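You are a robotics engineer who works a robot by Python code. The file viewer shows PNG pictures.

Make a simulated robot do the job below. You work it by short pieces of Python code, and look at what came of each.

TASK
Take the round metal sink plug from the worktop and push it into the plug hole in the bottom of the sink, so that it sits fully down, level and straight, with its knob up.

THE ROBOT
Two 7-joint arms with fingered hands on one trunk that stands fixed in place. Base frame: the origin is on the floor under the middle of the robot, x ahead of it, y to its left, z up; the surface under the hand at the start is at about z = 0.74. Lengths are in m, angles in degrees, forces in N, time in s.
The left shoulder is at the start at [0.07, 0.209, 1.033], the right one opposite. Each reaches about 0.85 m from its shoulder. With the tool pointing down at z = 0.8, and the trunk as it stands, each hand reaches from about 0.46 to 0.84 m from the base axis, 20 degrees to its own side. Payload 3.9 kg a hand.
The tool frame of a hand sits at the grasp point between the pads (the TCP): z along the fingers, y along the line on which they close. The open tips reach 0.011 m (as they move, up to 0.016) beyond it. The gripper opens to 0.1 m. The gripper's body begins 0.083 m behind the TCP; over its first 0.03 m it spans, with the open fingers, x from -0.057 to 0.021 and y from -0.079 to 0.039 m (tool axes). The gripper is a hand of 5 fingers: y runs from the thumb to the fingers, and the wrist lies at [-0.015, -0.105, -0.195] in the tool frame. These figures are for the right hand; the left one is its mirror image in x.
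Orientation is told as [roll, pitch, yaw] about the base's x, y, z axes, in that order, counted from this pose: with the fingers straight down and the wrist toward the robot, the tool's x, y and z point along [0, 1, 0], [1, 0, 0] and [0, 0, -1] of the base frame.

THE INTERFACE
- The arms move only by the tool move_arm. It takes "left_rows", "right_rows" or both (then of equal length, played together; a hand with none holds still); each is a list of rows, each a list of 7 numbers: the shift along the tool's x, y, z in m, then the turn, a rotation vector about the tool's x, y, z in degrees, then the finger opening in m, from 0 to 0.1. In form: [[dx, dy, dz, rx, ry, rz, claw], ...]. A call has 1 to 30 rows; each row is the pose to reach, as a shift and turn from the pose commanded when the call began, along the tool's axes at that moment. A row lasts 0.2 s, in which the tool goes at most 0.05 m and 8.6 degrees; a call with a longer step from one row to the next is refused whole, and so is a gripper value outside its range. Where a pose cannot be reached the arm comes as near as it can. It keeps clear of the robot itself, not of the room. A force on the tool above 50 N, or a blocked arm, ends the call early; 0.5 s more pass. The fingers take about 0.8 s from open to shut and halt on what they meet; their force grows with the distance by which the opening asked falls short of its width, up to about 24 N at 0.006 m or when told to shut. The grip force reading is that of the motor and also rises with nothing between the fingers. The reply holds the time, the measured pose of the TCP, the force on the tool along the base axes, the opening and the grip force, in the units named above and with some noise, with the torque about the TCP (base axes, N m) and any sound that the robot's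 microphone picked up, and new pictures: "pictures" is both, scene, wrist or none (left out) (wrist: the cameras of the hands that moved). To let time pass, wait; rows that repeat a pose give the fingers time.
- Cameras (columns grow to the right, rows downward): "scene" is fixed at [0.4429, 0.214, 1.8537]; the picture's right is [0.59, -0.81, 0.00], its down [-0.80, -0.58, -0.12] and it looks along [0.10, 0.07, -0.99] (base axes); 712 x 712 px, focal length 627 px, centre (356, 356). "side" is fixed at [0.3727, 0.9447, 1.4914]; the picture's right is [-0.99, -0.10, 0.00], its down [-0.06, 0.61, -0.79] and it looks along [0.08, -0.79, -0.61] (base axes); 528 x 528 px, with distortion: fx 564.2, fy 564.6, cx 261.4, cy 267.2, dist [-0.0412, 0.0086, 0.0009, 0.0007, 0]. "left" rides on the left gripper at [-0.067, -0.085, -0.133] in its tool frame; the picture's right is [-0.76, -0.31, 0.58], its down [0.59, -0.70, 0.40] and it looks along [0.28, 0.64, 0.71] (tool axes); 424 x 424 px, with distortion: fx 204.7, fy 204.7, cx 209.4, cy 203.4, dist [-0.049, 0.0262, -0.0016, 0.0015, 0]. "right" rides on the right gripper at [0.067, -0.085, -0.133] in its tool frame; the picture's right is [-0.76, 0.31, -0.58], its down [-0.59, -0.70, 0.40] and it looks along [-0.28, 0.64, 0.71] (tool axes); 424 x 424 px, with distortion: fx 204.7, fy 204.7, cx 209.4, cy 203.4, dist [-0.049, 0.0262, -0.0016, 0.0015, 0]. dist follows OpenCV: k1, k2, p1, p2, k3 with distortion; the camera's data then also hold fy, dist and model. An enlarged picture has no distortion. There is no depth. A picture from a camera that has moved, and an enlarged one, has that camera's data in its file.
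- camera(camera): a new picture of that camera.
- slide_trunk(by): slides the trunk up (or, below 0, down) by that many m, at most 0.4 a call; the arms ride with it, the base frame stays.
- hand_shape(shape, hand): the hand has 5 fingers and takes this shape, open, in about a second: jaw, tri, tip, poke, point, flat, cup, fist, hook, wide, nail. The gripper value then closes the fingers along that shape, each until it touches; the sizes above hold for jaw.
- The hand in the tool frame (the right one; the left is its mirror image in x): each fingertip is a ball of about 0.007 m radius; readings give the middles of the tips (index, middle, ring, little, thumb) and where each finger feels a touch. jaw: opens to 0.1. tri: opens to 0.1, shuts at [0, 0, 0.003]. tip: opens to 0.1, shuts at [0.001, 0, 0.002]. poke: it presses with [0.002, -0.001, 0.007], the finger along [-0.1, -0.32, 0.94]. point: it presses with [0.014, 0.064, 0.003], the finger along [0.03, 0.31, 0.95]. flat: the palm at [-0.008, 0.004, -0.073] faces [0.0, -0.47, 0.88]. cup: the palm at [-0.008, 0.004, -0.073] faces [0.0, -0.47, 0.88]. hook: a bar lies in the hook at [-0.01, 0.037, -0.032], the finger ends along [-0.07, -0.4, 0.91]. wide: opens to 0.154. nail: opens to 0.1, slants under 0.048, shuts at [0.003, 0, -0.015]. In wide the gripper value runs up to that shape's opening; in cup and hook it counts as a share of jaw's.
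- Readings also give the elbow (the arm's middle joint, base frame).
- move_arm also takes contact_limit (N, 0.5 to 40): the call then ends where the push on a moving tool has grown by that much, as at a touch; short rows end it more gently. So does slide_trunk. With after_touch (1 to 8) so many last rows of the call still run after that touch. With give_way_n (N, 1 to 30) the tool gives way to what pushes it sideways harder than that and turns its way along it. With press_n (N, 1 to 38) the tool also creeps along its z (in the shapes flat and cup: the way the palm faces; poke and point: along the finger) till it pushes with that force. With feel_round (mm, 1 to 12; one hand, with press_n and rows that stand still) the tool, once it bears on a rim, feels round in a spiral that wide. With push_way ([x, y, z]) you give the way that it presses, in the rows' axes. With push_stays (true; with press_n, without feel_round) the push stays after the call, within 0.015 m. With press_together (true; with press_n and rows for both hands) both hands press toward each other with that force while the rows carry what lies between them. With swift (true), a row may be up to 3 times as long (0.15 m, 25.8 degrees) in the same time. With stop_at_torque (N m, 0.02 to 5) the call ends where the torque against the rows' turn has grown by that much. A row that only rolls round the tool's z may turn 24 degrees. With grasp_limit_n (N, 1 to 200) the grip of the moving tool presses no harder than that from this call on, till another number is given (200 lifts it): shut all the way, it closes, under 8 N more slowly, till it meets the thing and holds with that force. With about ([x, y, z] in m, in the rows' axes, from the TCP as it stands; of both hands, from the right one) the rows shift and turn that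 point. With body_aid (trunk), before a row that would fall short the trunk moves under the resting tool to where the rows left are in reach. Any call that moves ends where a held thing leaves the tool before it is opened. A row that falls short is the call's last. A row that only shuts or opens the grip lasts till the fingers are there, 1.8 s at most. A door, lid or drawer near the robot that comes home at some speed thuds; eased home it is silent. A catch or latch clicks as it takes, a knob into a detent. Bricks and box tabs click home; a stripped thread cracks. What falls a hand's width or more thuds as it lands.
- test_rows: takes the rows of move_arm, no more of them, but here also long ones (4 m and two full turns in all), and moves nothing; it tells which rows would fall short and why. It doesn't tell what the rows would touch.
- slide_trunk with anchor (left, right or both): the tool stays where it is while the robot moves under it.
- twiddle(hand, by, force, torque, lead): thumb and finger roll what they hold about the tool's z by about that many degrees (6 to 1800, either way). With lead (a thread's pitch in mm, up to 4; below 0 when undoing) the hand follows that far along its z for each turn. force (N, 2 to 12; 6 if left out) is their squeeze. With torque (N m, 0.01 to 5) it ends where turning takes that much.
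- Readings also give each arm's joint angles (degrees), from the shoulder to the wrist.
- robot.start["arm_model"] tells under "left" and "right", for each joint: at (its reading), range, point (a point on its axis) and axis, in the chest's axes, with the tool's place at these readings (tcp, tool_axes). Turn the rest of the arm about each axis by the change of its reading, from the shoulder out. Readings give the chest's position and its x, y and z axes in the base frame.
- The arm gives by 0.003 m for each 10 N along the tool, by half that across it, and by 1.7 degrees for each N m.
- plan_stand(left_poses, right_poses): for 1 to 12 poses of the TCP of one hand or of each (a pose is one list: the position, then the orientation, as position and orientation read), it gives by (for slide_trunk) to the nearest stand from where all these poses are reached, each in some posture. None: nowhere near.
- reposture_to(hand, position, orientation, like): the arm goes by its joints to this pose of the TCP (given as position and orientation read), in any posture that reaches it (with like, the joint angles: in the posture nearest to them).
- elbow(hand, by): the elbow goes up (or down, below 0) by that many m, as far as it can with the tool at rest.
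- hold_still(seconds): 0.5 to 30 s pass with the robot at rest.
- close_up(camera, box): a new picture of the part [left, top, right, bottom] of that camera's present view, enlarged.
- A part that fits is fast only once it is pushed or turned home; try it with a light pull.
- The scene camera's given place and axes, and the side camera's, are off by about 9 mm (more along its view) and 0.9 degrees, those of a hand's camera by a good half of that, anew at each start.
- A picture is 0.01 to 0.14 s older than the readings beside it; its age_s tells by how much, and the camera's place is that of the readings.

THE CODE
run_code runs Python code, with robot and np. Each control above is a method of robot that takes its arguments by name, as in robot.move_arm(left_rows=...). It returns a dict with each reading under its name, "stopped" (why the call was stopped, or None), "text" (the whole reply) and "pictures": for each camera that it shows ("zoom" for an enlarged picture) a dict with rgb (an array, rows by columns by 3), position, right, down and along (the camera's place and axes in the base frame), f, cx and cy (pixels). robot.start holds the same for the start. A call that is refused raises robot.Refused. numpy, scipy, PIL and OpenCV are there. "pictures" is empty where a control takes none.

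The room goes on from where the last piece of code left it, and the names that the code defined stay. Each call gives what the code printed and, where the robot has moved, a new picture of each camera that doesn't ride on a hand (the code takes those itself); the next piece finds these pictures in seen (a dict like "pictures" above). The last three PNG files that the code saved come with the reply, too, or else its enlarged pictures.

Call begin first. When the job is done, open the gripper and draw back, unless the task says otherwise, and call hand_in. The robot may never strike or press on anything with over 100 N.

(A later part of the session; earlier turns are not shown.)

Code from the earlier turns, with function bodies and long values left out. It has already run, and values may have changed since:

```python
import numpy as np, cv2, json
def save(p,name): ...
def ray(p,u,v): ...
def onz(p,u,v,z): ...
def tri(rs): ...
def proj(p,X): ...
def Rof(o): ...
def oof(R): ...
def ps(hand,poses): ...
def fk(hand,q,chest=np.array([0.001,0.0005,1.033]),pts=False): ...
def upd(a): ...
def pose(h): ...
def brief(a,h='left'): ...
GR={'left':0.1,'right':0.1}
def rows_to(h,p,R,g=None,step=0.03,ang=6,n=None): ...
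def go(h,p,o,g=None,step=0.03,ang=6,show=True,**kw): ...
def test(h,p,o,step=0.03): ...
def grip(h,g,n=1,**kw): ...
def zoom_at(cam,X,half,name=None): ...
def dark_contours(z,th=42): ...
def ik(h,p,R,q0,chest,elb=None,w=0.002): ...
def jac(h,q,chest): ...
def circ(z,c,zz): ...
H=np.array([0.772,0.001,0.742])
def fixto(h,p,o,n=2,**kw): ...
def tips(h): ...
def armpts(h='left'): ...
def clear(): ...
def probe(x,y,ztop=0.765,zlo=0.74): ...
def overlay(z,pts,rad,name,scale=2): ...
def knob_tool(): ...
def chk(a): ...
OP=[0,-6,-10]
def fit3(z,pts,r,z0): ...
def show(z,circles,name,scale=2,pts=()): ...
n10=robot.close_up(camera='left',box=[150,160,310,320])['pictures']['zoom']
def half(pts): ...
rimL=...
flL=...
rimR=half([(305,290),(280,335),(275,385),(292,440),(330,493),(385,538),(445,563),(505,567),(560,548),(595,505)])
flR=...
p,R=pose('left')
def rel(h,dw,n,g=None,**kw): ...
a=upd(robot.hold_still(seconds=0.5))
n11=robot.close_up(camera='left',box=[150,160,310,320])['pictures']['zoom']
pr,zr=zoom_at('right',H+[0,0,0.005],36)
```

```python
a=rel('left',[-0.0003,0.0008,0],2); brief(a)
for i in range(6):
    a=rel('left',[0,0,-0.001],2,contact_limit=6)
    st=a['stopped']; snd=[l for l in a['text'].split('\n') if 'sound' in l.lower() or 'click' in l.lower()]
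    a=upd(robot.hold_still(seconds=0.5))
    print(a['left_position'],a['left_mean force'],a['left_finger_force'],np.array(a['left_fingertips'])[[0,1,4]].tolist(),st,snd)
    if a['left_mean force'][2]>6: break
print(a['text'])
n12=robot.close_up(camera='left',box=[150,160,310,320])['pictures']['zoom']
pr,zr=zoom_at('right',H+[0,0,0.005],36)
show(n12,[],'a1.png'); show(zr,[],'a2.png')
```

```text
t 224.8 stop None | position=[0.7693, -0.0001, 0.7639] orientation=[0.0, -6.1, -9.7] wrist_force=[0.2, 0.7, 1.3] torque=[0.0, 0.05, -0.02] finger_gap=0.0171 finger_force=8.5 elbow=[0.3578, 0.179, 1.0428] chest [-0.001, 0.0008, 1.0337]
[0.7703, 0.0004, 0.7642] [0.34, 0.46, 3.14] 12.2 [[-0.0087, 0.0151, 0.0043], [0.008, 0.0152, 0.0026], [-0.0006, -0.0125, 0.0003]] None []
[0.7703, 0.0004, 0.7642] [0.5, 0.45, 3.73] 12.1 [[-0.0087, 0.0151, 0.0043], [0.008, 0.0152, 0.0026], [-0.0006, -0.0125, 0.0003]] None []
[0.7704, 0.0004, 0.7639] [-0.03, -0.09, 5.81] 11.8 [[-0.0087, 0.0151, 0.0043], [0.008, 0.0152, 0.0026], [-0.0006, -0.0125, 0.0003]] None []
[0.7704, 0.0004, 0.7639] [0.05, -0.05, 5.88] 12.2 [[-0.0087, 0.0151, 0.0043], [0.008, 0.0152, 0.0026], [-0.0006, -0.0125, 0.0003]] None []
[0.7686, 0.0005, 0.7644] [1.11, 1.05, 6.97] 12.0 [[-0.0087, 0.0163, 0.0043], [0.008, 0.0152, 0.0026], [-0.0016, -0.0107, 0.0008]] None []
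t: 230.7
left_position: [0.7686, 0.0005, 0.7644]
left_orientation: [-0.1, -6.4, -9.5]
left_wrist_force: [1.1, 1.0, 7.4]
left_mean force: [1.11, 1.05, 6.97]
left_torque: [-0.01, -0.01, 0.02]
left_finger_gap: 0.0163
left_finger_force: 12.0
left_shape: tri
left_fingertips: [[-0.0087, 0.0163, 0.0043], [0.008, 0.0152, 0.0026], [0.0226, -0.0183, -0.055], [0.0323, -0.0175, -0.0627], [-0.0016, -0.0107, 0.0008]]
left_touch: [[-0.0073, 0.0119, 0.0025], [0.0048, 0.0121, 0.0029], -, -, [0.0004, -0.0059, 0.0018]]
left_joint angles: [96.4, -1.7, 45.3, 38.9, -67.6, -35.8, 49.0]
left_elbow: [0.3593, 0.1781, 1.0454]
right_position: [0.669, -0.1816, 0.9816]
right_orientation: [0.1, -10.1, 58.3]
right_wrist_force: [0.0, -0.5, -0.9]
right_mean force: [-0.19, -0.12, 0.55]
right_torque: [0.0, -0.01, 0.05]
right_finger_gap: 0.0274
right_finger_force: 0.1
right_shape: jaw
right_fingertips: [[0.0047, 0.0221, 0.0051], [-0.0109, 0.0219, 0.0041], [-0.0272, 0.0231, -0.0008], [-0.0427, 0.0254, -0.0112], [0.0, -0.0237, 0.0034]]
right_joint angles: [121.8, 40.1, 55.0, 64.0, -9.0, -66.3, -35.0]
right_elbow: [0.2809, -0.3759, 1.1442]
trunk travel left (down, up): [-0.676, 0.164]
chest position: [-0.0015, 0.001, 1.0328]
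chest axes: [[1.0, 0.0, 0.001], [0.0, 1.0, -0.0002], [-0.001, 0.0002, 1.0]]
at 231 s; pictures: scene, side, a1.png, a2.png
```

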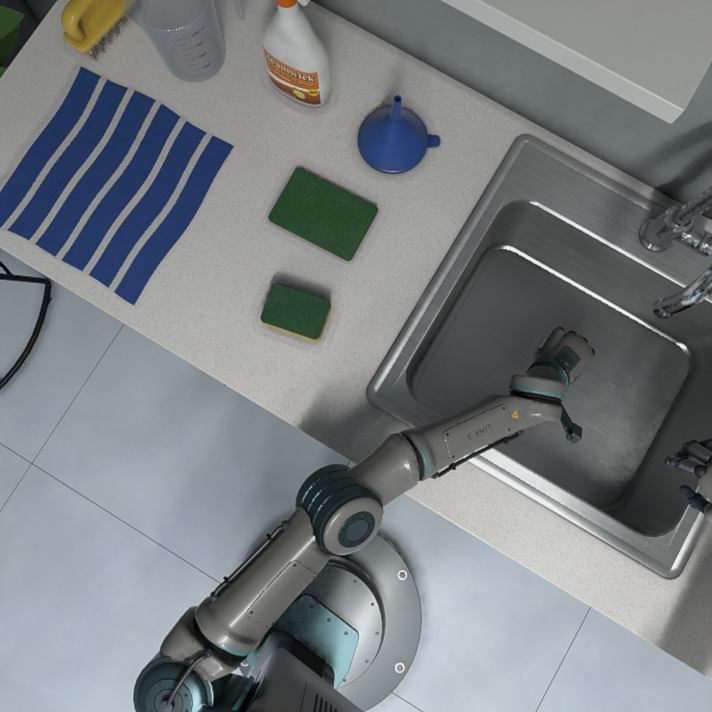

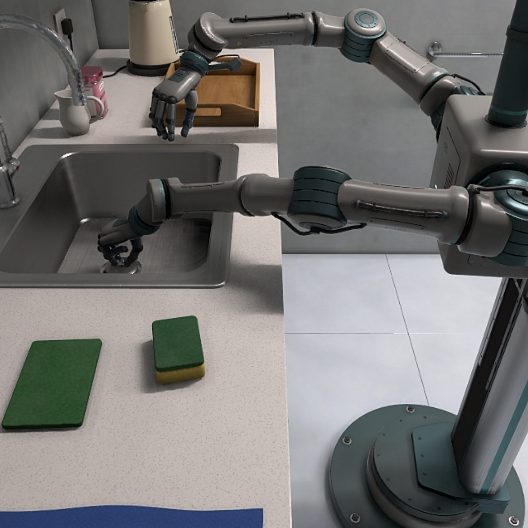

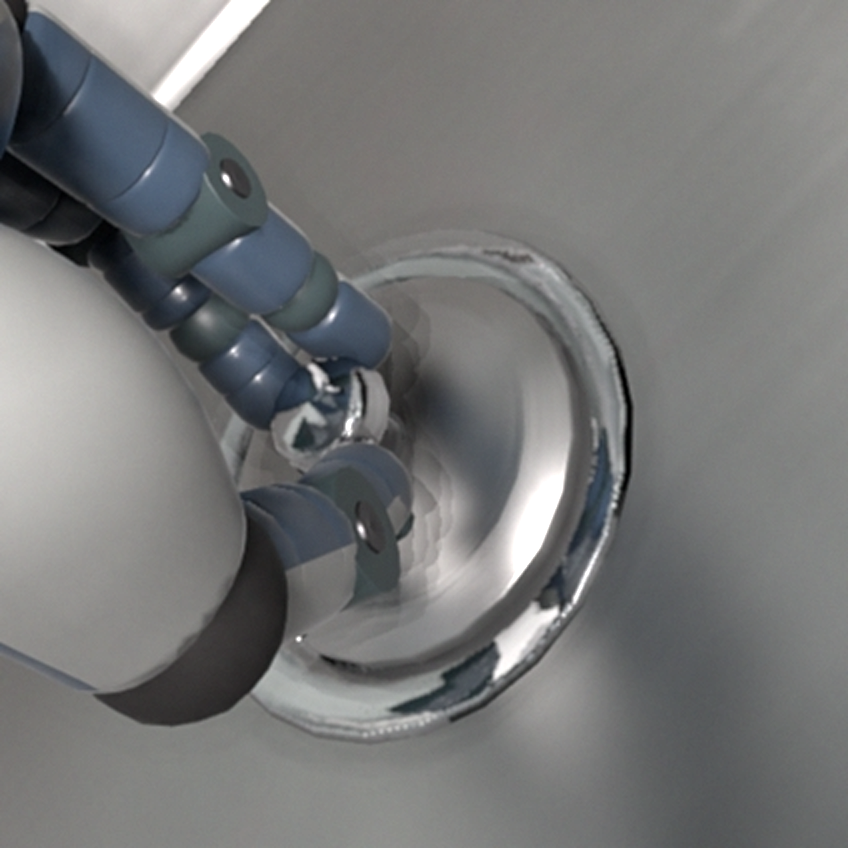

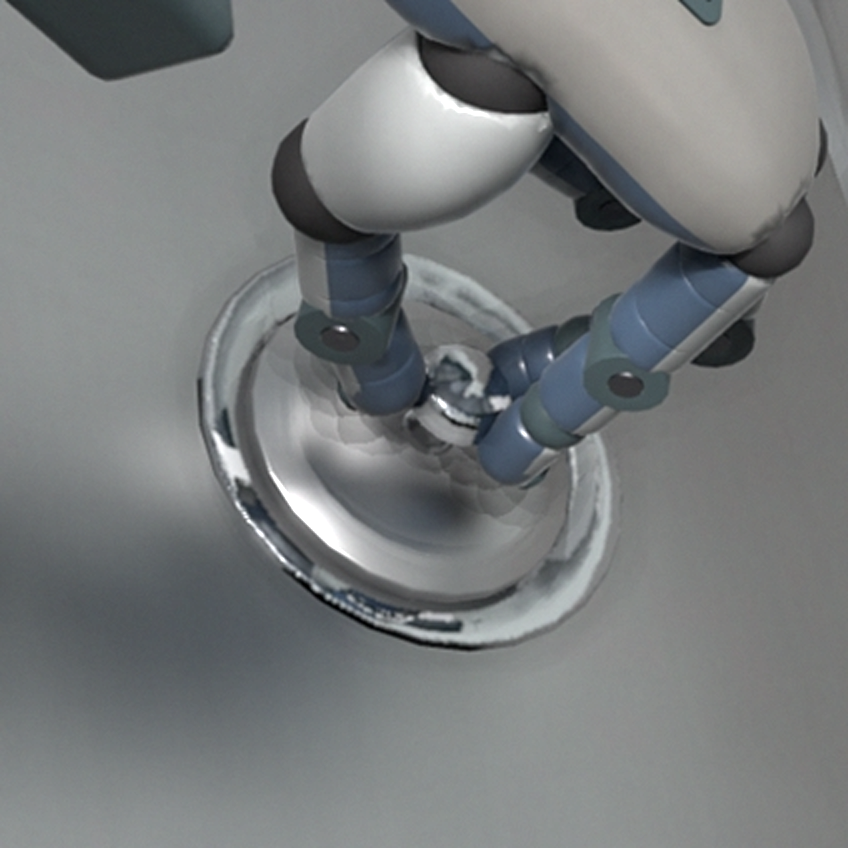

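```python
a=rel('left',[0,0,0.003],3); a=upd(robot.hold_still(seconds=0.5)); print(a['left_position'],a['left_mean force'])
rows=[[0,0,0,0,0,0,g] for g in (0.013,0.017,0.021,0.025,0.03,0.036,0.04,0.04)]
a=upd(robot.move_arm(left_rows=rows)); GR['left']=0.04; brief(a); print(a.get('left_touch'))
a=rel('left',[0,0,0.04],8); brief(a)
a=go('left',[0.735,0.075,0.84],[0,-8,-10],step=0.008); print(clear())
a=upd(robot.hold_still(seconds=0.5))
_,zc=zoom_at('scene',[0.762,-0.0035,0.74],40,'a1.png')
_,n13=zoom_at('left',H,56); show(n13,[],'a2.png')
_,zr=zoom_at('right',H,36); show(zr,[],'a3.png')
```

```text
[0.7686, 0.0009, 0.7649] [1.08, -0.04, 2.64]
t 234.6 stop None | position=[0.7695, 0.0016, 0.7628] orientation=[0.0, -6.1, -9.8] wrist_force=[-0.1, -0.1, 0.2] torque=[-0.02, 0.02, 0.0] finger_gap=0.0415 finger_force=0.1 elbow=[0.359, 0.1774, 1.0431] chest [-0.0006, 0.0009, 1.0328]
None
t 236.6 stop None | position=[0.7691, 0.0024, 0.8015] orientation=[0.0, -6.1, -9.6] wrist_force=[-0.3, 0.1, -0.1] torque=[0.02, 0.02, -0.03] finger_gap=0.0417 finger_force=0.0 elbow=[0.3569, 0.187, 1.0678] chest [-0.0006, 0.0009, 1.0328]
t 239.5 stop None | position=[0.7345, 0.0755, 0.84] orientation=[0.2, -7.9, -9.9] wrist_force=[-0.8, 0.4, 0.0] torque=[0.0, 0.01, -0.02] finger_gap=0.0417 finger_force=0.1 elbow=[0.3337, 0.2634, 1.1398] chest [0.0001, -0.0001, 1.0325]
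[0.565 0.136 1.037]
at 240 s; pictures: scene, side, a1.png, a2.png, a3.png
```

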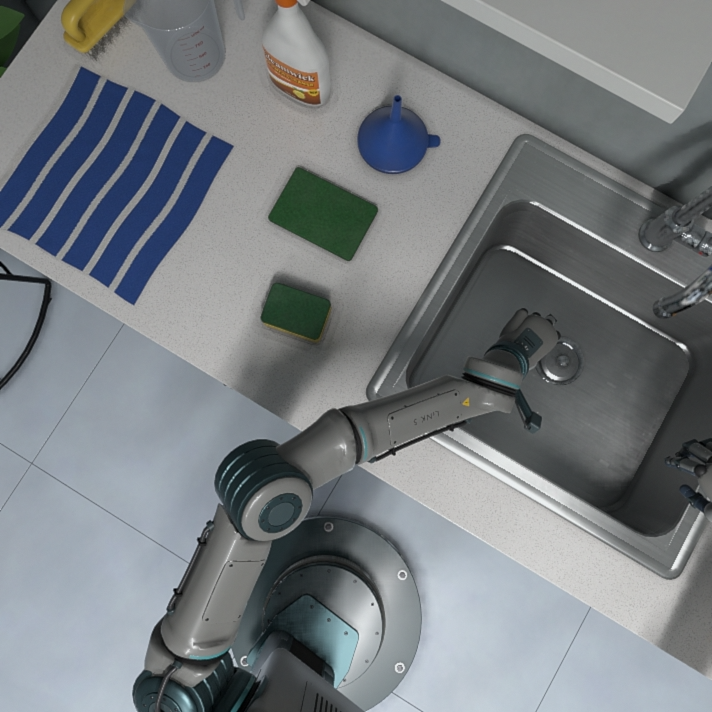

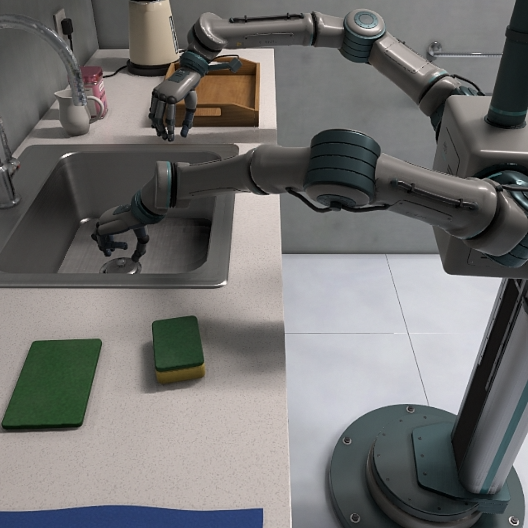

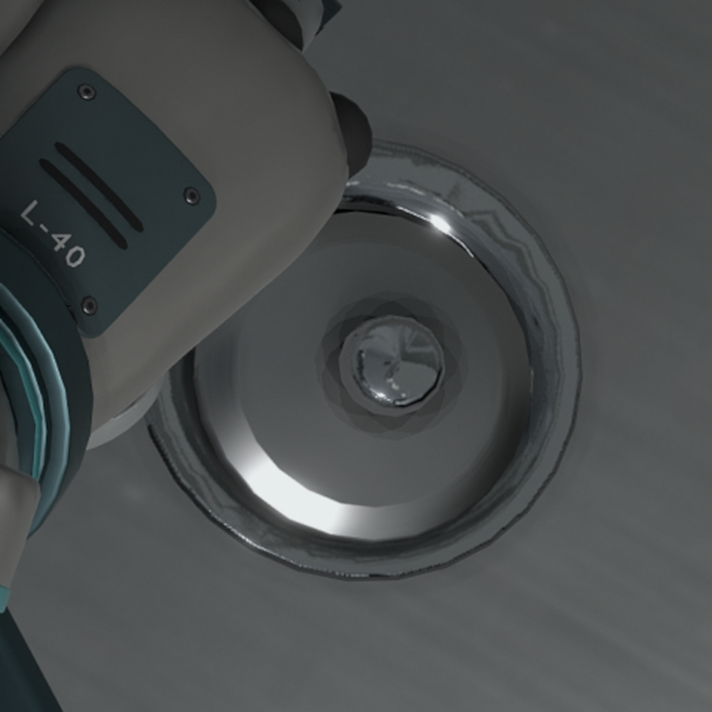

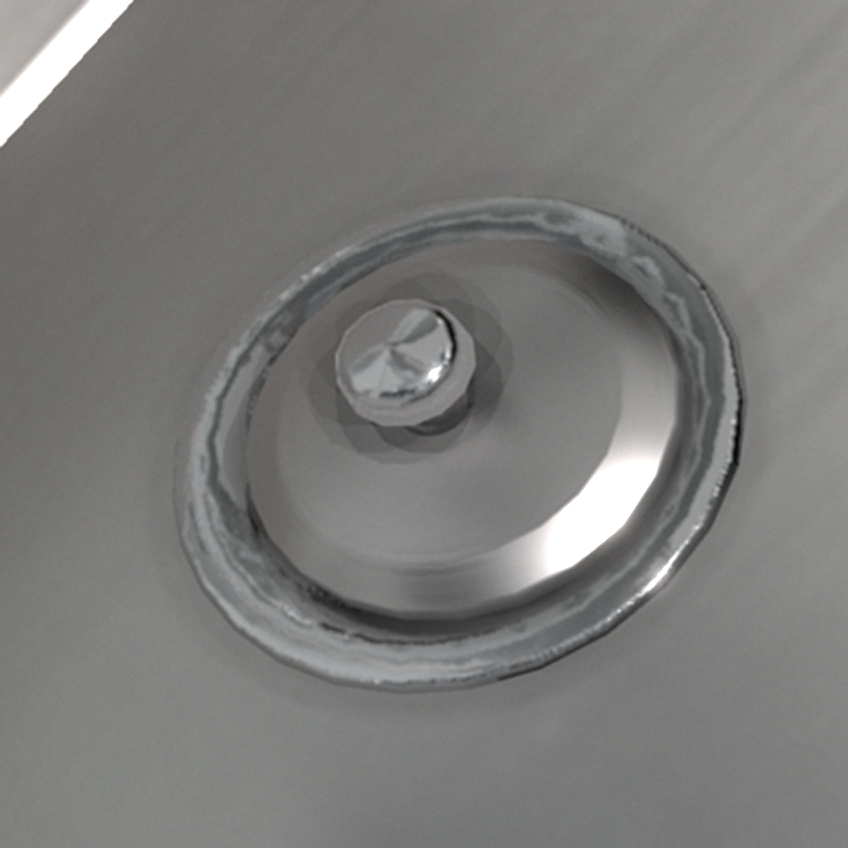

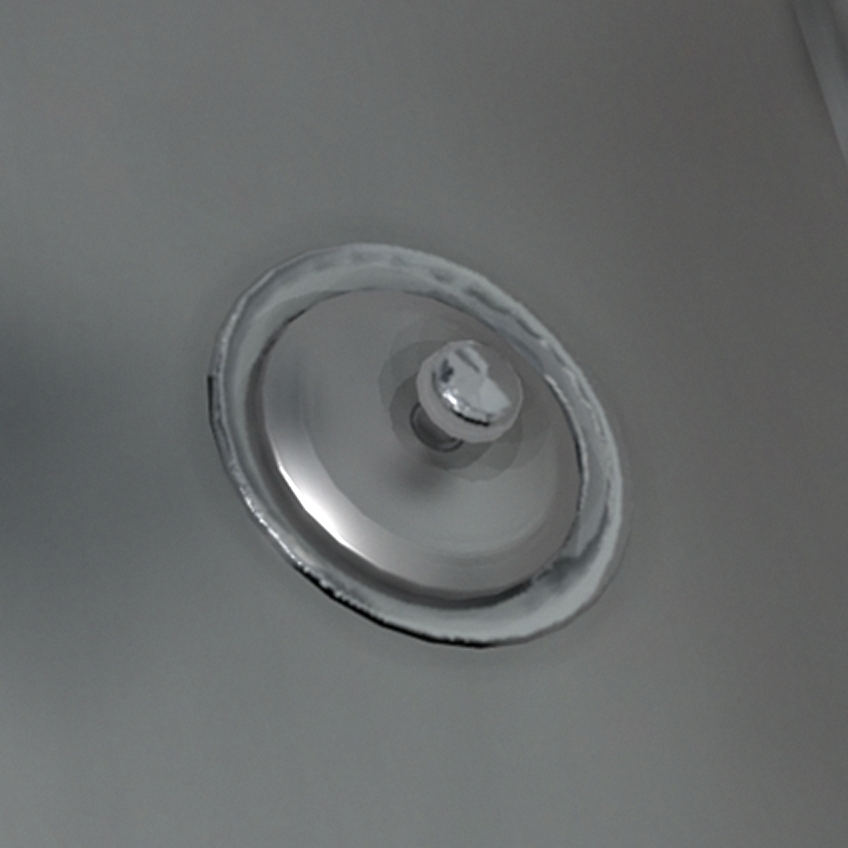

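```python
flS=[(581,365),(570,290),(535,225),(480,175),(410,143),(570,430),(530,500),(470,552),(400,577),(330,578),(255,550),(190,495),(150,425)]
flL=half([(175,480),(195,570),(250,643),(330,682),(420,693),(520,675),(620,622),(700,540),(741,440),(738,350),(700,275),(620,218),(520,197),(430,207),(330,252),(250,320),(195,405)])
flR=half([(207,385),(220,320),(270,268),(355,243),(440,258),(520,305),(585,380),(622,470),(627,540),(595,600),(540,637),(470,647),(390,630),(310,585),(250,520),(218,450)])
apex=[(398,357),half([(392,346)])[0],half([(478,378)])[0]]
rimS=[(193,360),(205,430),(245,490),(300,528),(365,541),(430,528),(490,485),(525,420),(531,365),(515,300),(475,250),(420,220),(360,211)]
rimL=half([(246,450),(258,520),(305,580),(380,610),(460,612),(550,585),(625,525),(672,450),(680,385),(660,315),(600,260),(520,239),(440,245),(360,275),(295,325),(258,385)])
rimR=half([(260,385),(272,335),(315,300),(380,289),(450,308),(520,355),(565,415),(582,480),(570,540),(520,585),(455,597),(385,578),(320,528),(275,460)])
rs=[]
for z,fl,ap,rim in zip((zc,n13,zr),(flS,flL,flR),apex,(rimS,rimL,rimR)):
    hc=circ(z,fl,0.742); o,d=ray(z,*ap); rs.append((o-np.array([*hc[0],0.742]),d))
    print('flange',hc)
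    for zz in (0.742,0.744,0.746): c=circ(z,rim,zz); print('   rim',zz,(c[0]-hc[0]).round(4),c[1:])
X,e=tri(rs); print('apex rel flange',X.round(4),np.round(e,4))
```

```text
flange (array([ 0.7618, -0.0029]), 0.0448, 0.0003)
   rim 0.742 [-0.0025 -0.0027] (0.0338, 0.0004)
   rim 0.744 [-0.003  -0.0023] (0.0337, 0.0004)
   rim 0.746 [-0.0036 -0.0019] (0.0337, 0.0004)
flange (array([7.712e-01, 3.000e-04]), 0.0448, 0.0005)
   rim 0.742 [ 0.0002 -0.0029] (0.0346, 0.0003)
   rim 0.744 [-0.0011 -0.0027] (0.0343, 0.0003)
   rim 0.746 [-0.0025 -0.0024] (0.0339, 0.0003)
flange (array([ 7.715e-01, -5.000e-04]), 0.045, 0.0004)
   rim 0.742 [-0.0003  0.    ] (0.0344, 0.0004)
   rim 0.744 [-0.0015 -0.0013] (0.0342, 0.0004)
   rim 0.746 [-0.0028 -0.0027] (0.034, 0.0004)
apex rel flange [-0.0031 -0.0021  0.0259] [0.0006 0.0008 0.0005]
at 240 s; pictures: none, as the robot has not moved
```

```python
a=go('left',[0.769,0.002,0.81],OP,step=0.008,contact_limit=6)
a=fixto('left',np.array([0.769,0.001,0.785]),OP,contact_limit=3); print(clear())
a=go('left',[0.769,0.001,0.766],OP,step=0.002,contact_limit=2)
a=upd(robot.hold_still(seconds=0.5)); brief(a); print(a.get('left_touch'),clear())
n14=robot.close_up(camera='left',box=[150,160,310,320])['pictures']['zoom']; show(n14,[],'a1.png')
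_,zr=zoom_at('right',H,36); show(zr,[],'a2.png')
```

```text
t 243.9 stop None | position=[0.768, 0.0006, 0.8106] orientation=[-0.4, -6.0, -10.2] wrist_force=[1.1, 0.6, -0.3] torque=[0.01, 0.04, -0.03] finger_gap=0.0417 finger_force=0.0 elbow=[0.3535, 0.1894, 1.0738] chest [0.0001, 0.0001, 1.0325]
t 247.1 stop None | position=[0.7697, 0.0002, 0.7851] orientation=[0.0, -6.3, -10.2] wrist_force=[0.6, -0.4, -0.1] torque=[0.05, -0.03, 0.0] finger_gap=0.0417 finger_force=0.1 elbow=[0.3566, 0.184, 1.0584] chest [0.0001, 0.0001, 1.0325]
[0.565 0.081 0.994]
t 249.4 stop None | position=[0.7691, 0.0026, 0.7658] orientation=[0.0, -5.4, -9.8] wrist_force=[-0.7, -0.8, 0.9] torque=[0.01, 0.01, 0.01] finger_gap=0.0417 finger_force=0.1 elbow=[0.3595, 0.1773, 1.0475] chest [0.0006, 0.0006, 1.0333]
t 249.9 stop None | position=[0.7691, 0.0025, 0.766] orientation=[0.0, -5.5, -9.8] wrist_force=[-0.3, -0.3, 0.7] torque=[-0.02, 0.01, 0.02] finger_gap=0.0417 finger_force=0.0 elbow=[0.3595, 0.1773, 1.0475] chest [0.0005, 0.0006, 1.0333]
None [0.565 0.08  0.977]
at 250 s; pictures: scene, side, a1.png, a2.png
```

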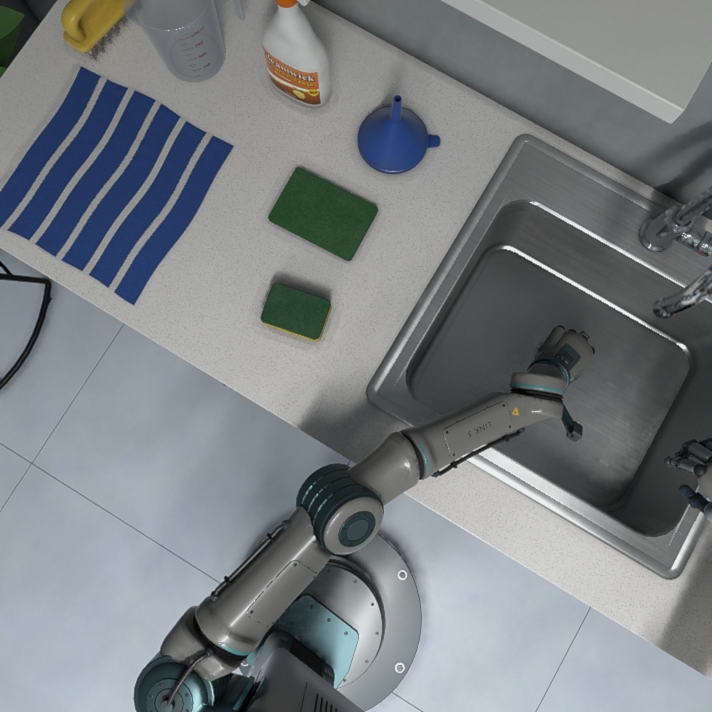

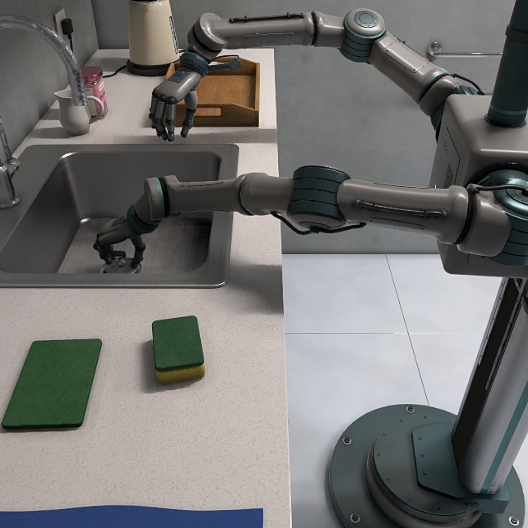

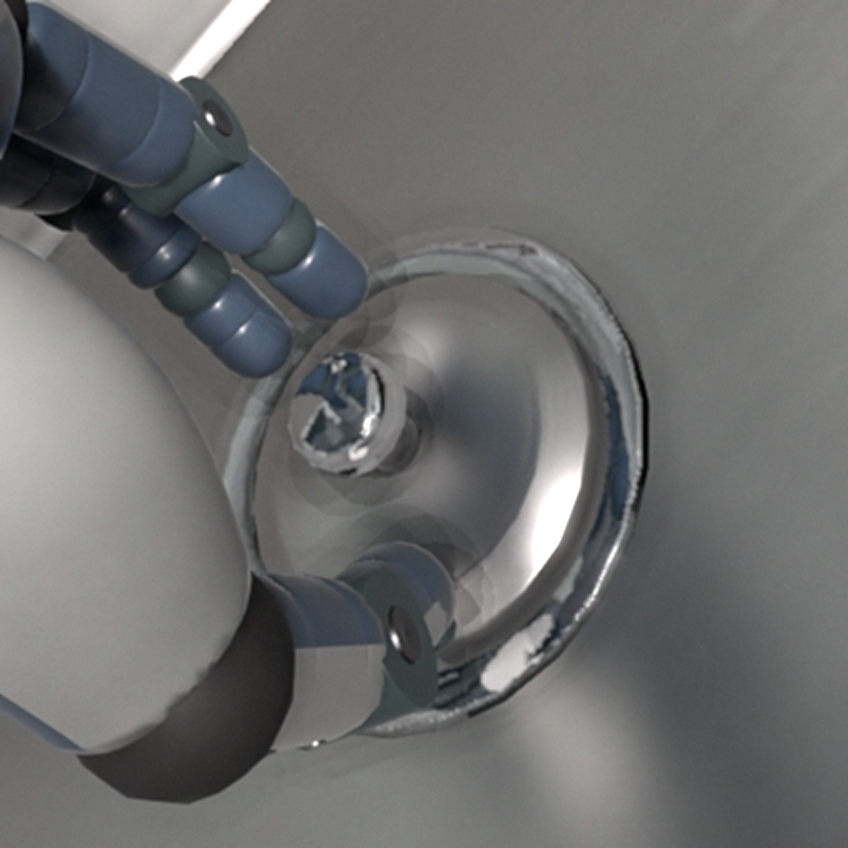

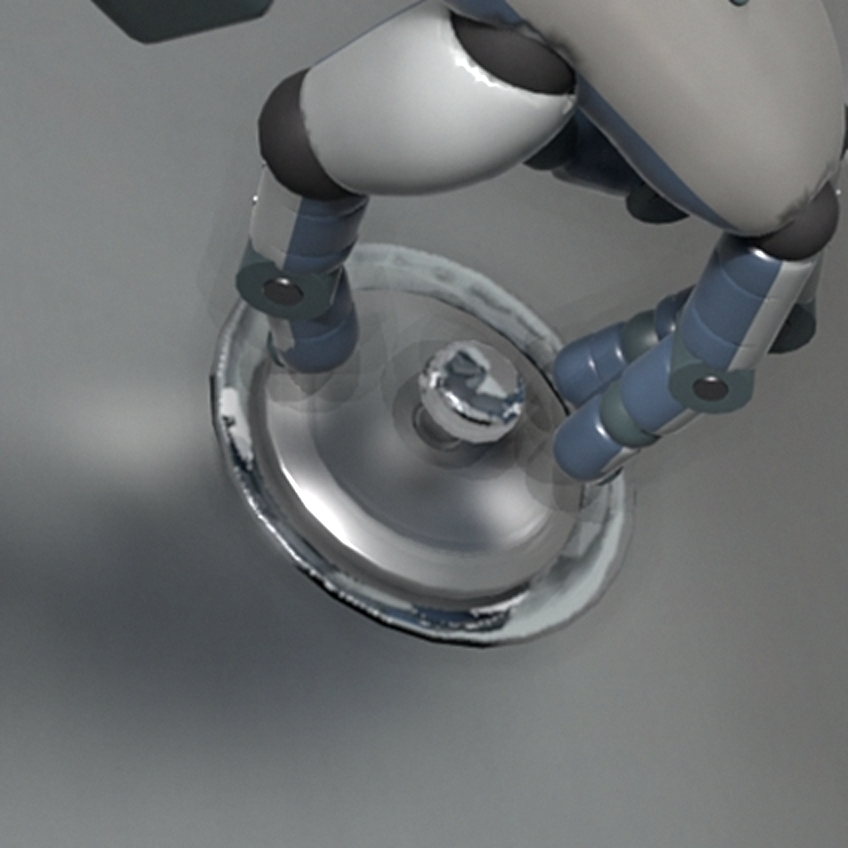

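```python
rows=[[0,0,0,0,0,0,g] for g in (0.035,0.03,0.026,0.022,0.019,0.016,0.012,0.008,0.008,0.008)]
a=upd(robot.move_arm(left_rows=rows,grasp_limit_n=10)); GR['left']=0.008; brief(a); chk(a); print(a['left_mean force'],a['left_fingertips'])
a=rel('left',[0,0,0.003],3); a=upd(robot.hold_still(seconds=0.5)); brief(a); print(a['left_mean force'])
a=rel('left',[0.0028,0.0005,0],3); a=upd(robot.hold_still(seconds=0.5)); brief(a); print(a['left_mean force'])
a=rel('left',[0,0,-0.005],5,contact_limit=2.5); a=upd(robot.hold_still(seconds=0.5)); brief(a); print(a['left_mean force'])
def look2():
    nl=robot.close_up(camera='left',box=[150,160,310,320])['pictures']['zoom']
    _,nr=zoom_at('right',H,36)
    for z,c,nm in((nl,[0.7715,0.0002],'a1.png'),(nr,[0.7715,-0.0005],'a2.png')):
        show(z,[([*c,0.742],0.045,(0,255,0)),([*c,0.746],0.034,(255,0,0))],nm)
    return nl,nr
nl,nr=look2()
```

```text
t 253.5 stop None | position=[0.7691, 0.0025, 0.766] orientation=[0.0, -5.5, -9.8] wrist_force=[-0.4, 0.1, -0.1] torque=[0.0, 0.01, 0.03] finger_gap=0.0199 finger_force=9.1 elbow=[0.3595, 0.1773, 1.0475] chest [0.0006, 0.0006, 1.0333]
    [96.5, -1.7, 45.6, 38.2, -65.1, -36.9, 46.6] [True, True, False, False, True]
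[0.02, -0.2, 0.0] [[-0.0091, 0.0157, 0.0036], [0.008, 0.0139, 0.0033], [0.0229, -0.0209, -0.0535], [0.0319, -0.0165, -0.0619], [0.0003, -0.0136, 0.0027]]
t 254.8 stop None | position=[0.7691, 0.0019, 0.7687] orientation=[0.0, -5.4, -9.8] wrist_force=[0.6, 0.5, -1.5] torque=[-0.02, 0.01, 0.01] finger_gap=0.0191 finger_force=9.1 elbow=[0.3594, 0.1774, 1.0483] chest [0.0006, 0.0006, 1.0333]
[0.34, -0.31, -0.56]
t 256.2 stop None | position=[0.7726, 0.0016, 0.7684] orientation=[0.0, -5.4, -9.8] wrist_force=[-0.6, 0.4, -0.4] torque=[-0.01, -0.01, 0.01] finger_gap=0.0191 finger_force=9.4 elbow=[0.3556, 0.1748, 1.0421] chest [0.0006, 0.0006, 1.0333]
[0.04, 0.03, -0.42]
t 258.2 stop None | position=[0.7716, 0.0022, 0.765] orientation=[0.0, -5.5, -9.8] wrist_force=[0.6, 0.2, 1.0] torque=[-0.01, -0.01, -0.01] finger_gap=0.0191 finger_force=8.9 elbow=[0.3572, 0.1757, 1.0412] chest [0.0003, 0.0006, 1.0333]
[-0.35, 0.62, 1.75]
at 258 s; pictures: scene, side, a1.png, a2.png
```

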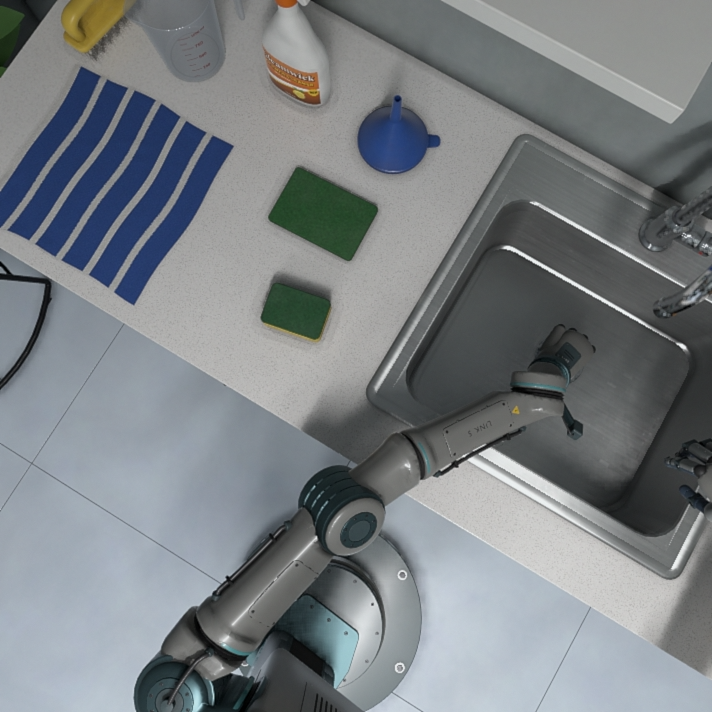

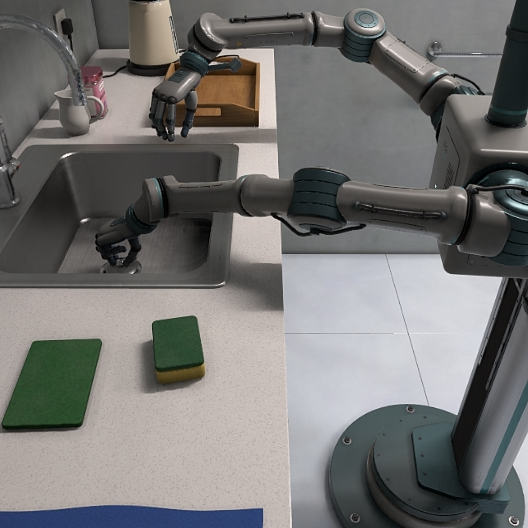

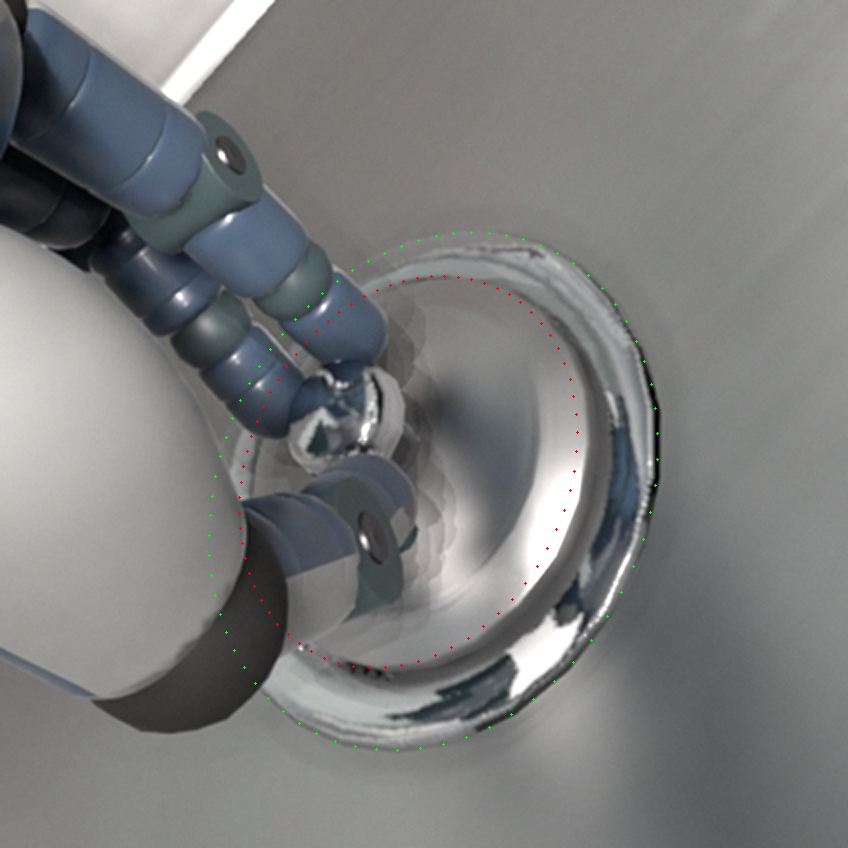

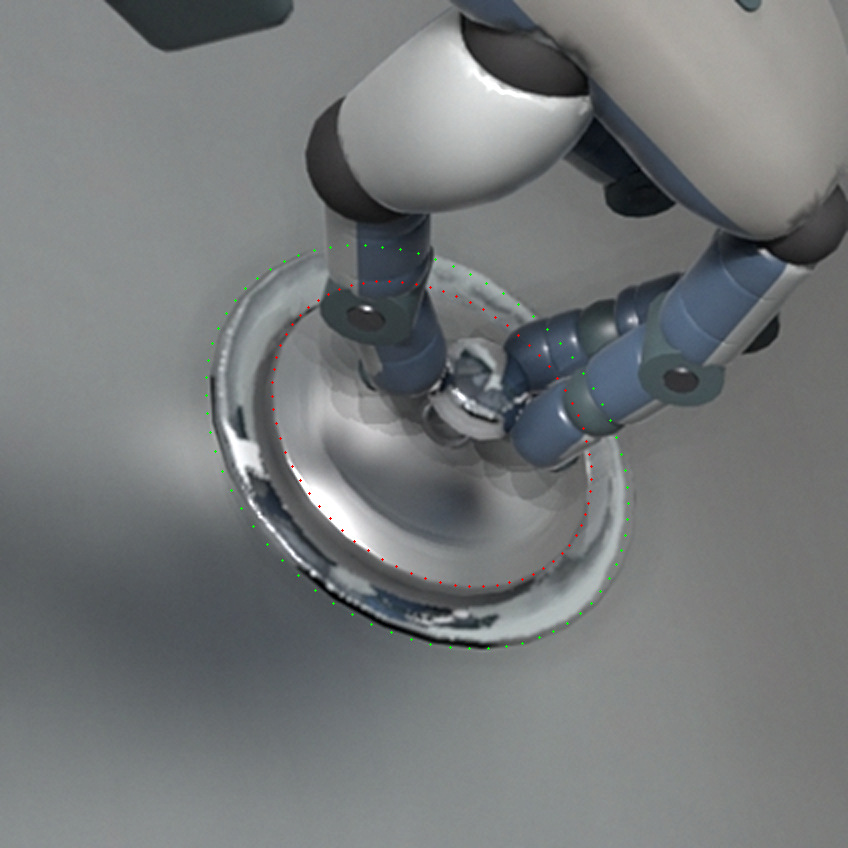

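```python
a=rel('left',[0,0.0006,-0.001],2); a=upd(robot.hold_still(seconds=0.5)); print(a['left_position'],a['left_mean force'])
rows=[[0,0,0,0,0,0,g] for g in (0.013,0.017,0.021,0.025,0.03,0.036,0.04,0.04)]
a=upd(robot.move_arm(left_rows=rows)); GR['left']=0.04; brief(a); print(a.get('left_touch'))
a=rel('left',[0,0,0.04],8); brief(a)
a=go('left',[0.72,0.095,0.85],[0,-8,-10],step=0.008); print(clear())
a=upd(robot.hold_still(seconds=0.5))
def look3():
    _,zc=zoom_at('scene',[0.762,-0.0035,0.74],34)
    _,nl=zoom_at('left',H,44)
    _,nr=zoom_at('right',H,35)
    show(zc,[],'a1.png',1); show(nl,[],'a2.png'); show(nr,[],'a3.png')
    return zc,nl,nr
zc,nl,nr=look3()
```

```text
[0.771, 0.0034, 0.7652] [0.43, -0.37, 2.69]
t 262.2 stop None | position=[0.7713, 0.0042, 0.7638] orientation=[0.0, -5.6, -9.7] wrist_force=[0.6, 0.3, -1.0] torque=[-0.01, -0.02, 0.0] finger_gap=0.0388 finger_force=0.2 elbow=[0.3588, 0.177, 1.0426] chest [0.0005, 0.0006, 1.0333]
None
t 264.2 stop None | position=[0.7716, 0.0041, 0.8029] orientation=[0.0, -5.6, -9.7] wrist_force=[-0.7, 0.2, -1.3] torque=[0.01, 0.02, 0.02] finger_gap=0.0388 finger_force=0.1 elbow=[0.357, 0.1833, 1.0655] chest [0.0003, 0.0, 1.031]
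t 267.6 stop None | position=[0.7203, 0.0957, 0.8511] orientation=[0.0, -8.1, -10.4] wrist_force=[0.6, -0.2, -0.1] torque=[-0.01, 0.0, -0.01] finger_gap=0.0388 finger_force=0.0 elbow=[0.3199, 0.289, 1.1549] chest [0.0006, -0.0008, 1.0338]
[0.565 0.15  1.042]
at 268 s; pictures: scene, side, a1.png, a2.png, a3.png
```

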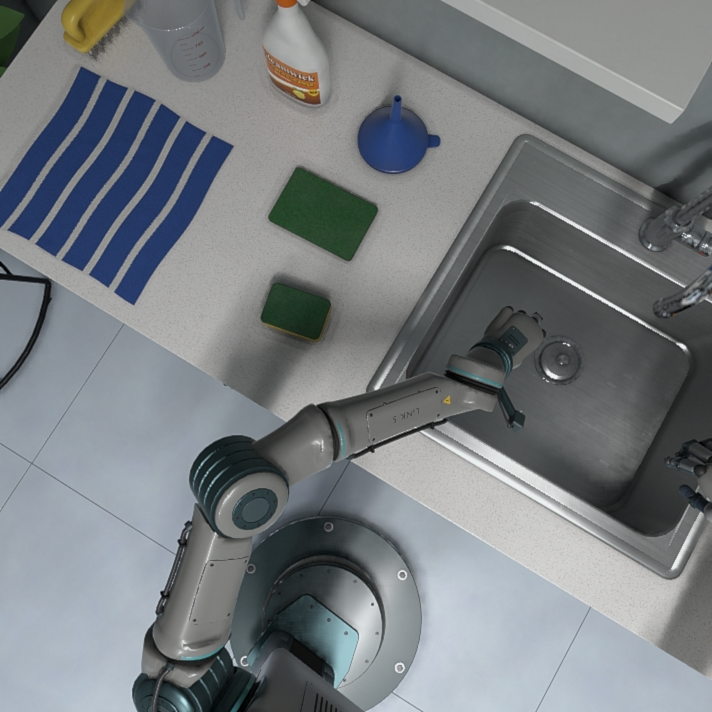

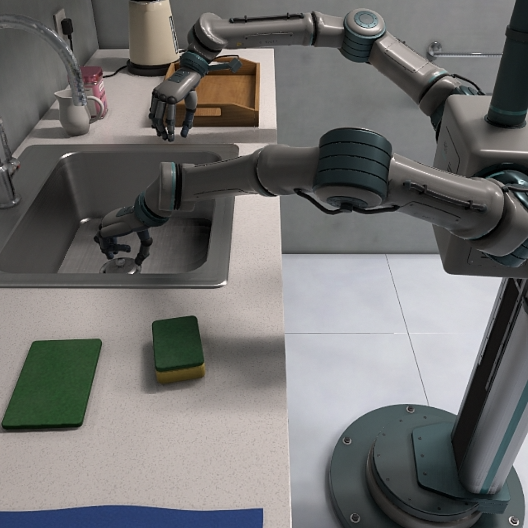

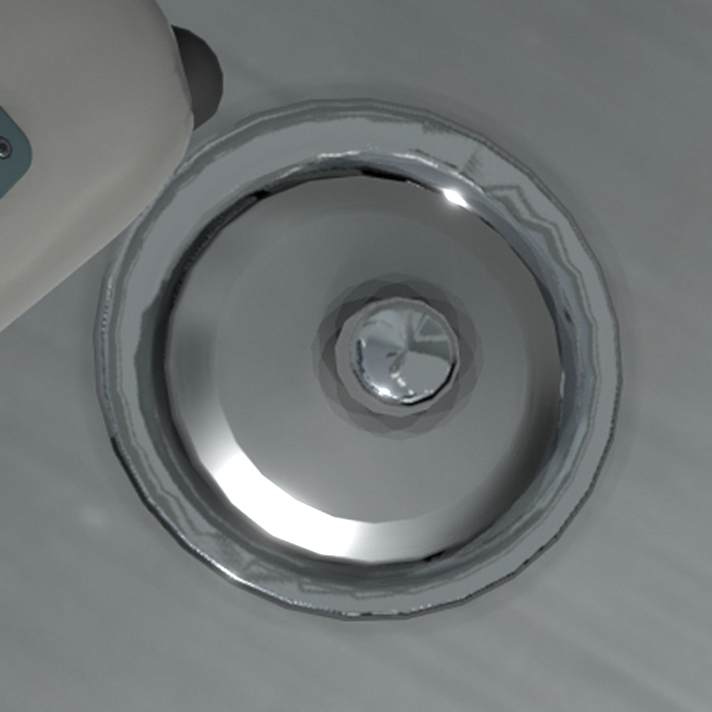

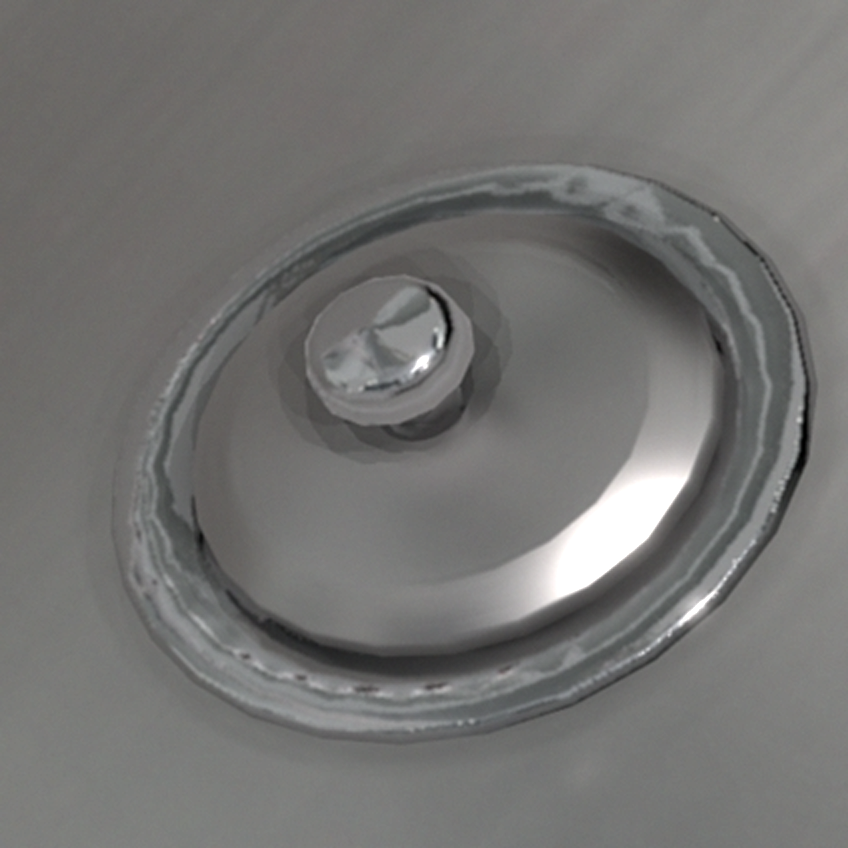

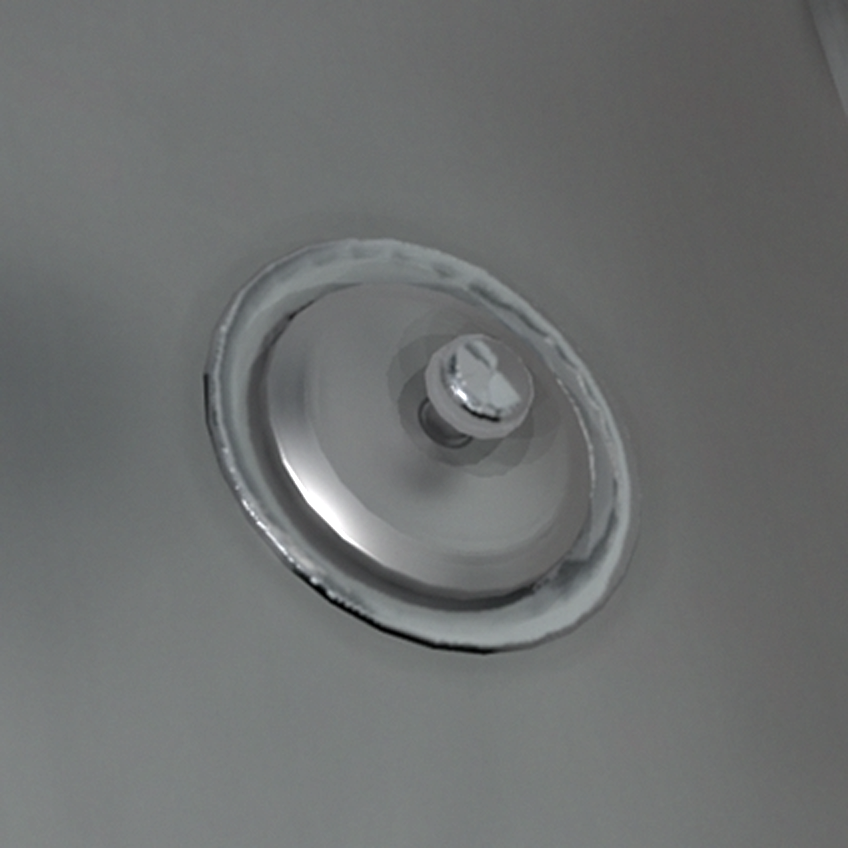

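```python
def offs(views):
    rs=[]
    for z,fl,ap,rim in views:
        hc=circ(z,fl,0.742); o,d=ray(z,*ap); rs.append((o-np.array([*hc[0],0.742]),d))
        print('flange',hc,end=' ')
        for zz in (0.744,0.746): c=circ(z,rim,zz); print('| rim',zz,(c[0]-hc[0]).round(4),c[1],end=' ')
        print()
    X,e=tri(rs); print('apex rel flange',X.round(4),np.round(e,4))
offs([(zc,[(95,355),(112,265),(170,175),(250,120),(350,98),(440,115),(520,160),(590,240),(622,360),(605,460),(545,550),(465,600),(370,620),(270,602),(185,548),(115,450)],(407,349),
          [(164,360),(178,290),(215,232),(270,195),(350,175),(420,185),(490,222),(540,285),(563,370),(548,445),(505,510),(440,553),(370,564),(290,550),(220,505),(178,440)]),
      (nl,half([(113,520),(135,605),(195,680),(290,728),(400,743),(520,722),(640,668),(745,575),(803,470),(815,380),(790,295),(720,215),(600,167),(500,165),(380,200),(270,268),(180,365),(128,450)]),half([(372,328)])[0],
          half([(192,470),(205,550),(260,612),(340,650),(430,655),(540,622),(640,555),(705,465),(724,385),(705,310),(640,243),(560,213),(470,215),(370,245),(270,308),(208,390)])),
      (nr,half([(204,385),(218,315),(270,262),(360,238),(450,255),(530,305),(595,380),(633,470),(636,540),(605,605),(545,644),(480,654),(390,634),(310,585),(248,520),(215,450)]),half([(488,372)])[0],
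          half([(267,385),(280,333),(320,295),(390,282),(460,303),(530,352),(575,412),(592,480),(580,540),(530,585),(465,597),(395,578),(328,528),(282,460)]))])
```

```text
flange (array([ 0.7615, -0.0033]), 0.0447, 0.0002) | rim 0.744 [-0.0018 -0.0011] 0.0337 | rim 0.746 [-0.0024 -0.0007] 0.0336 
flange (array([0.7698, 0.001 ]), 0.0445, 0.0009) | rim 0.744 [ 0.0002 -0.0015] 0.0343 | rim 0.746 [-0.0012 -0.0011] 0.034 
flange (array([ 7.727e-01, -2.000e-04]), 0.0451, 0.0004) | rim 0.744 [-0.0005 -0.0006] 0.0339 | rim 0.746 [-0.0018 -0.0019] 0.0338 
apex rel flange [-0.0018 -0.0009  0.0263] [0.0005 0.001  0.001 ]
at 268 s; pictures: none, as the robot has not moved
```

```python
OP=[0,-5.6,-9.8]
a=go('left',[0.772,0.003,0.81],OP,step=0.008,contact_limit=6)
a=fixto('left',np.array([0.7725,0.003,0.783]),OP,contact_limit=3); print(clear())
a=go('left',[0.7725,0.003,0.7665],OP,step=0.002,contact_limit=2)
a=upd(robot.hold_still(seconds=0.5)); brief(a); print(a.get('left_touch'),clear())
rows=[[0,0,0,0,0,0,g] for g in (0.035,0.03,0.026,0.022,0.019,0.016,0.012,0.008,0.008,0.008)]
a=upd(robot.move_arm(left_rows=rows,grasp_limit_n=10)); GR['left']=0.008; brief(a); chk(a); print(a['left_mean force'],a['left_fingertips'])
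nl,nr=look2()
```

```text
t 273.0 stop None | position=[0.7718, 0.0026, 0.8106] orientation=[0.0, -5.5, -9.9] wrist_force=[0.8, -0.5, 0.2] torque=[-0.02, 0.01, 0.0] finger_gap=0.0388 finger_force=0.1 elbow=[0.3566, 0.1844, 1.0672] chest [0.0008, -0.0011, 1.0338]
t 276.1 stop None | position=[0.7716, 0.0026, 0.7837] orientation=[-0.1, -5.6, -9.8] wrist_force=[0.4, -0.1, -0.5] torque=[-0.01, -0.03, 0.0] finger_gap=0.0388 finger_force=0.2 elbow=[0.3569, 0.1796, 1.0514] chest [0.0007, -0.0009, 1.0338]
[0.565 0.08  0.993]
t 278.3 stop None | position=[0.774, 0.0033, 0.7649] orientation=[-0.1, -5.6, -9.8] wrist_force=[0.2, 0.7, -0.8] torque=[0.0, -0.02, 0.01] finger_gap=0.0388 finger_force=0.1 elbow=[0.3586, 0.175, 1.0392] chest [0.0007, -0.0009, 1.0338]
t 278.8 stop None | position=[0.7739, 0.0032, 0.765] orientation=[-0.1, -5.6, -9.8] wrist_force=[0.1, -0.7, -0.3] torque=[0.0, 0.03, -0.02] finger_gap=0.0388 finger_force=0.0 elbow=[0.3586, 0.175, 1.0392] chest [0.0007, -0.0009, 1.0338]
None [0.565 0.079 0.976]
t 282.0 stop None | position=[0.7741, 0.0032, 0.7652] orientation=[-0.1, -5.6, -9.8] wrist_force=[0.8, 0.5, 0.4] torque=[0.0, -0.02, 0.03] finger_gap=0.0185 finger_force=7.4 elbow=[0.3586, 0.175, 1.0392] chest [0.0007, -0.0009, 1.0338]
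    [95.0, -2.6, 46.6, 34.7, -63.6, -37.7, 43.8] [True, True, False, False, True]
[0.03, -0.08, -0.03] [[-0.0084, 0.0178, 0.0041], [0.0084, 0.0146, 0.0031], [0.0231, -0.0205, -0.0534], [0.0318, -0.017, -0.0621], [0.0001, -0.0128, 0.0014]]
at 282 s; pictures: scene, side, a1.png, a2.png
```

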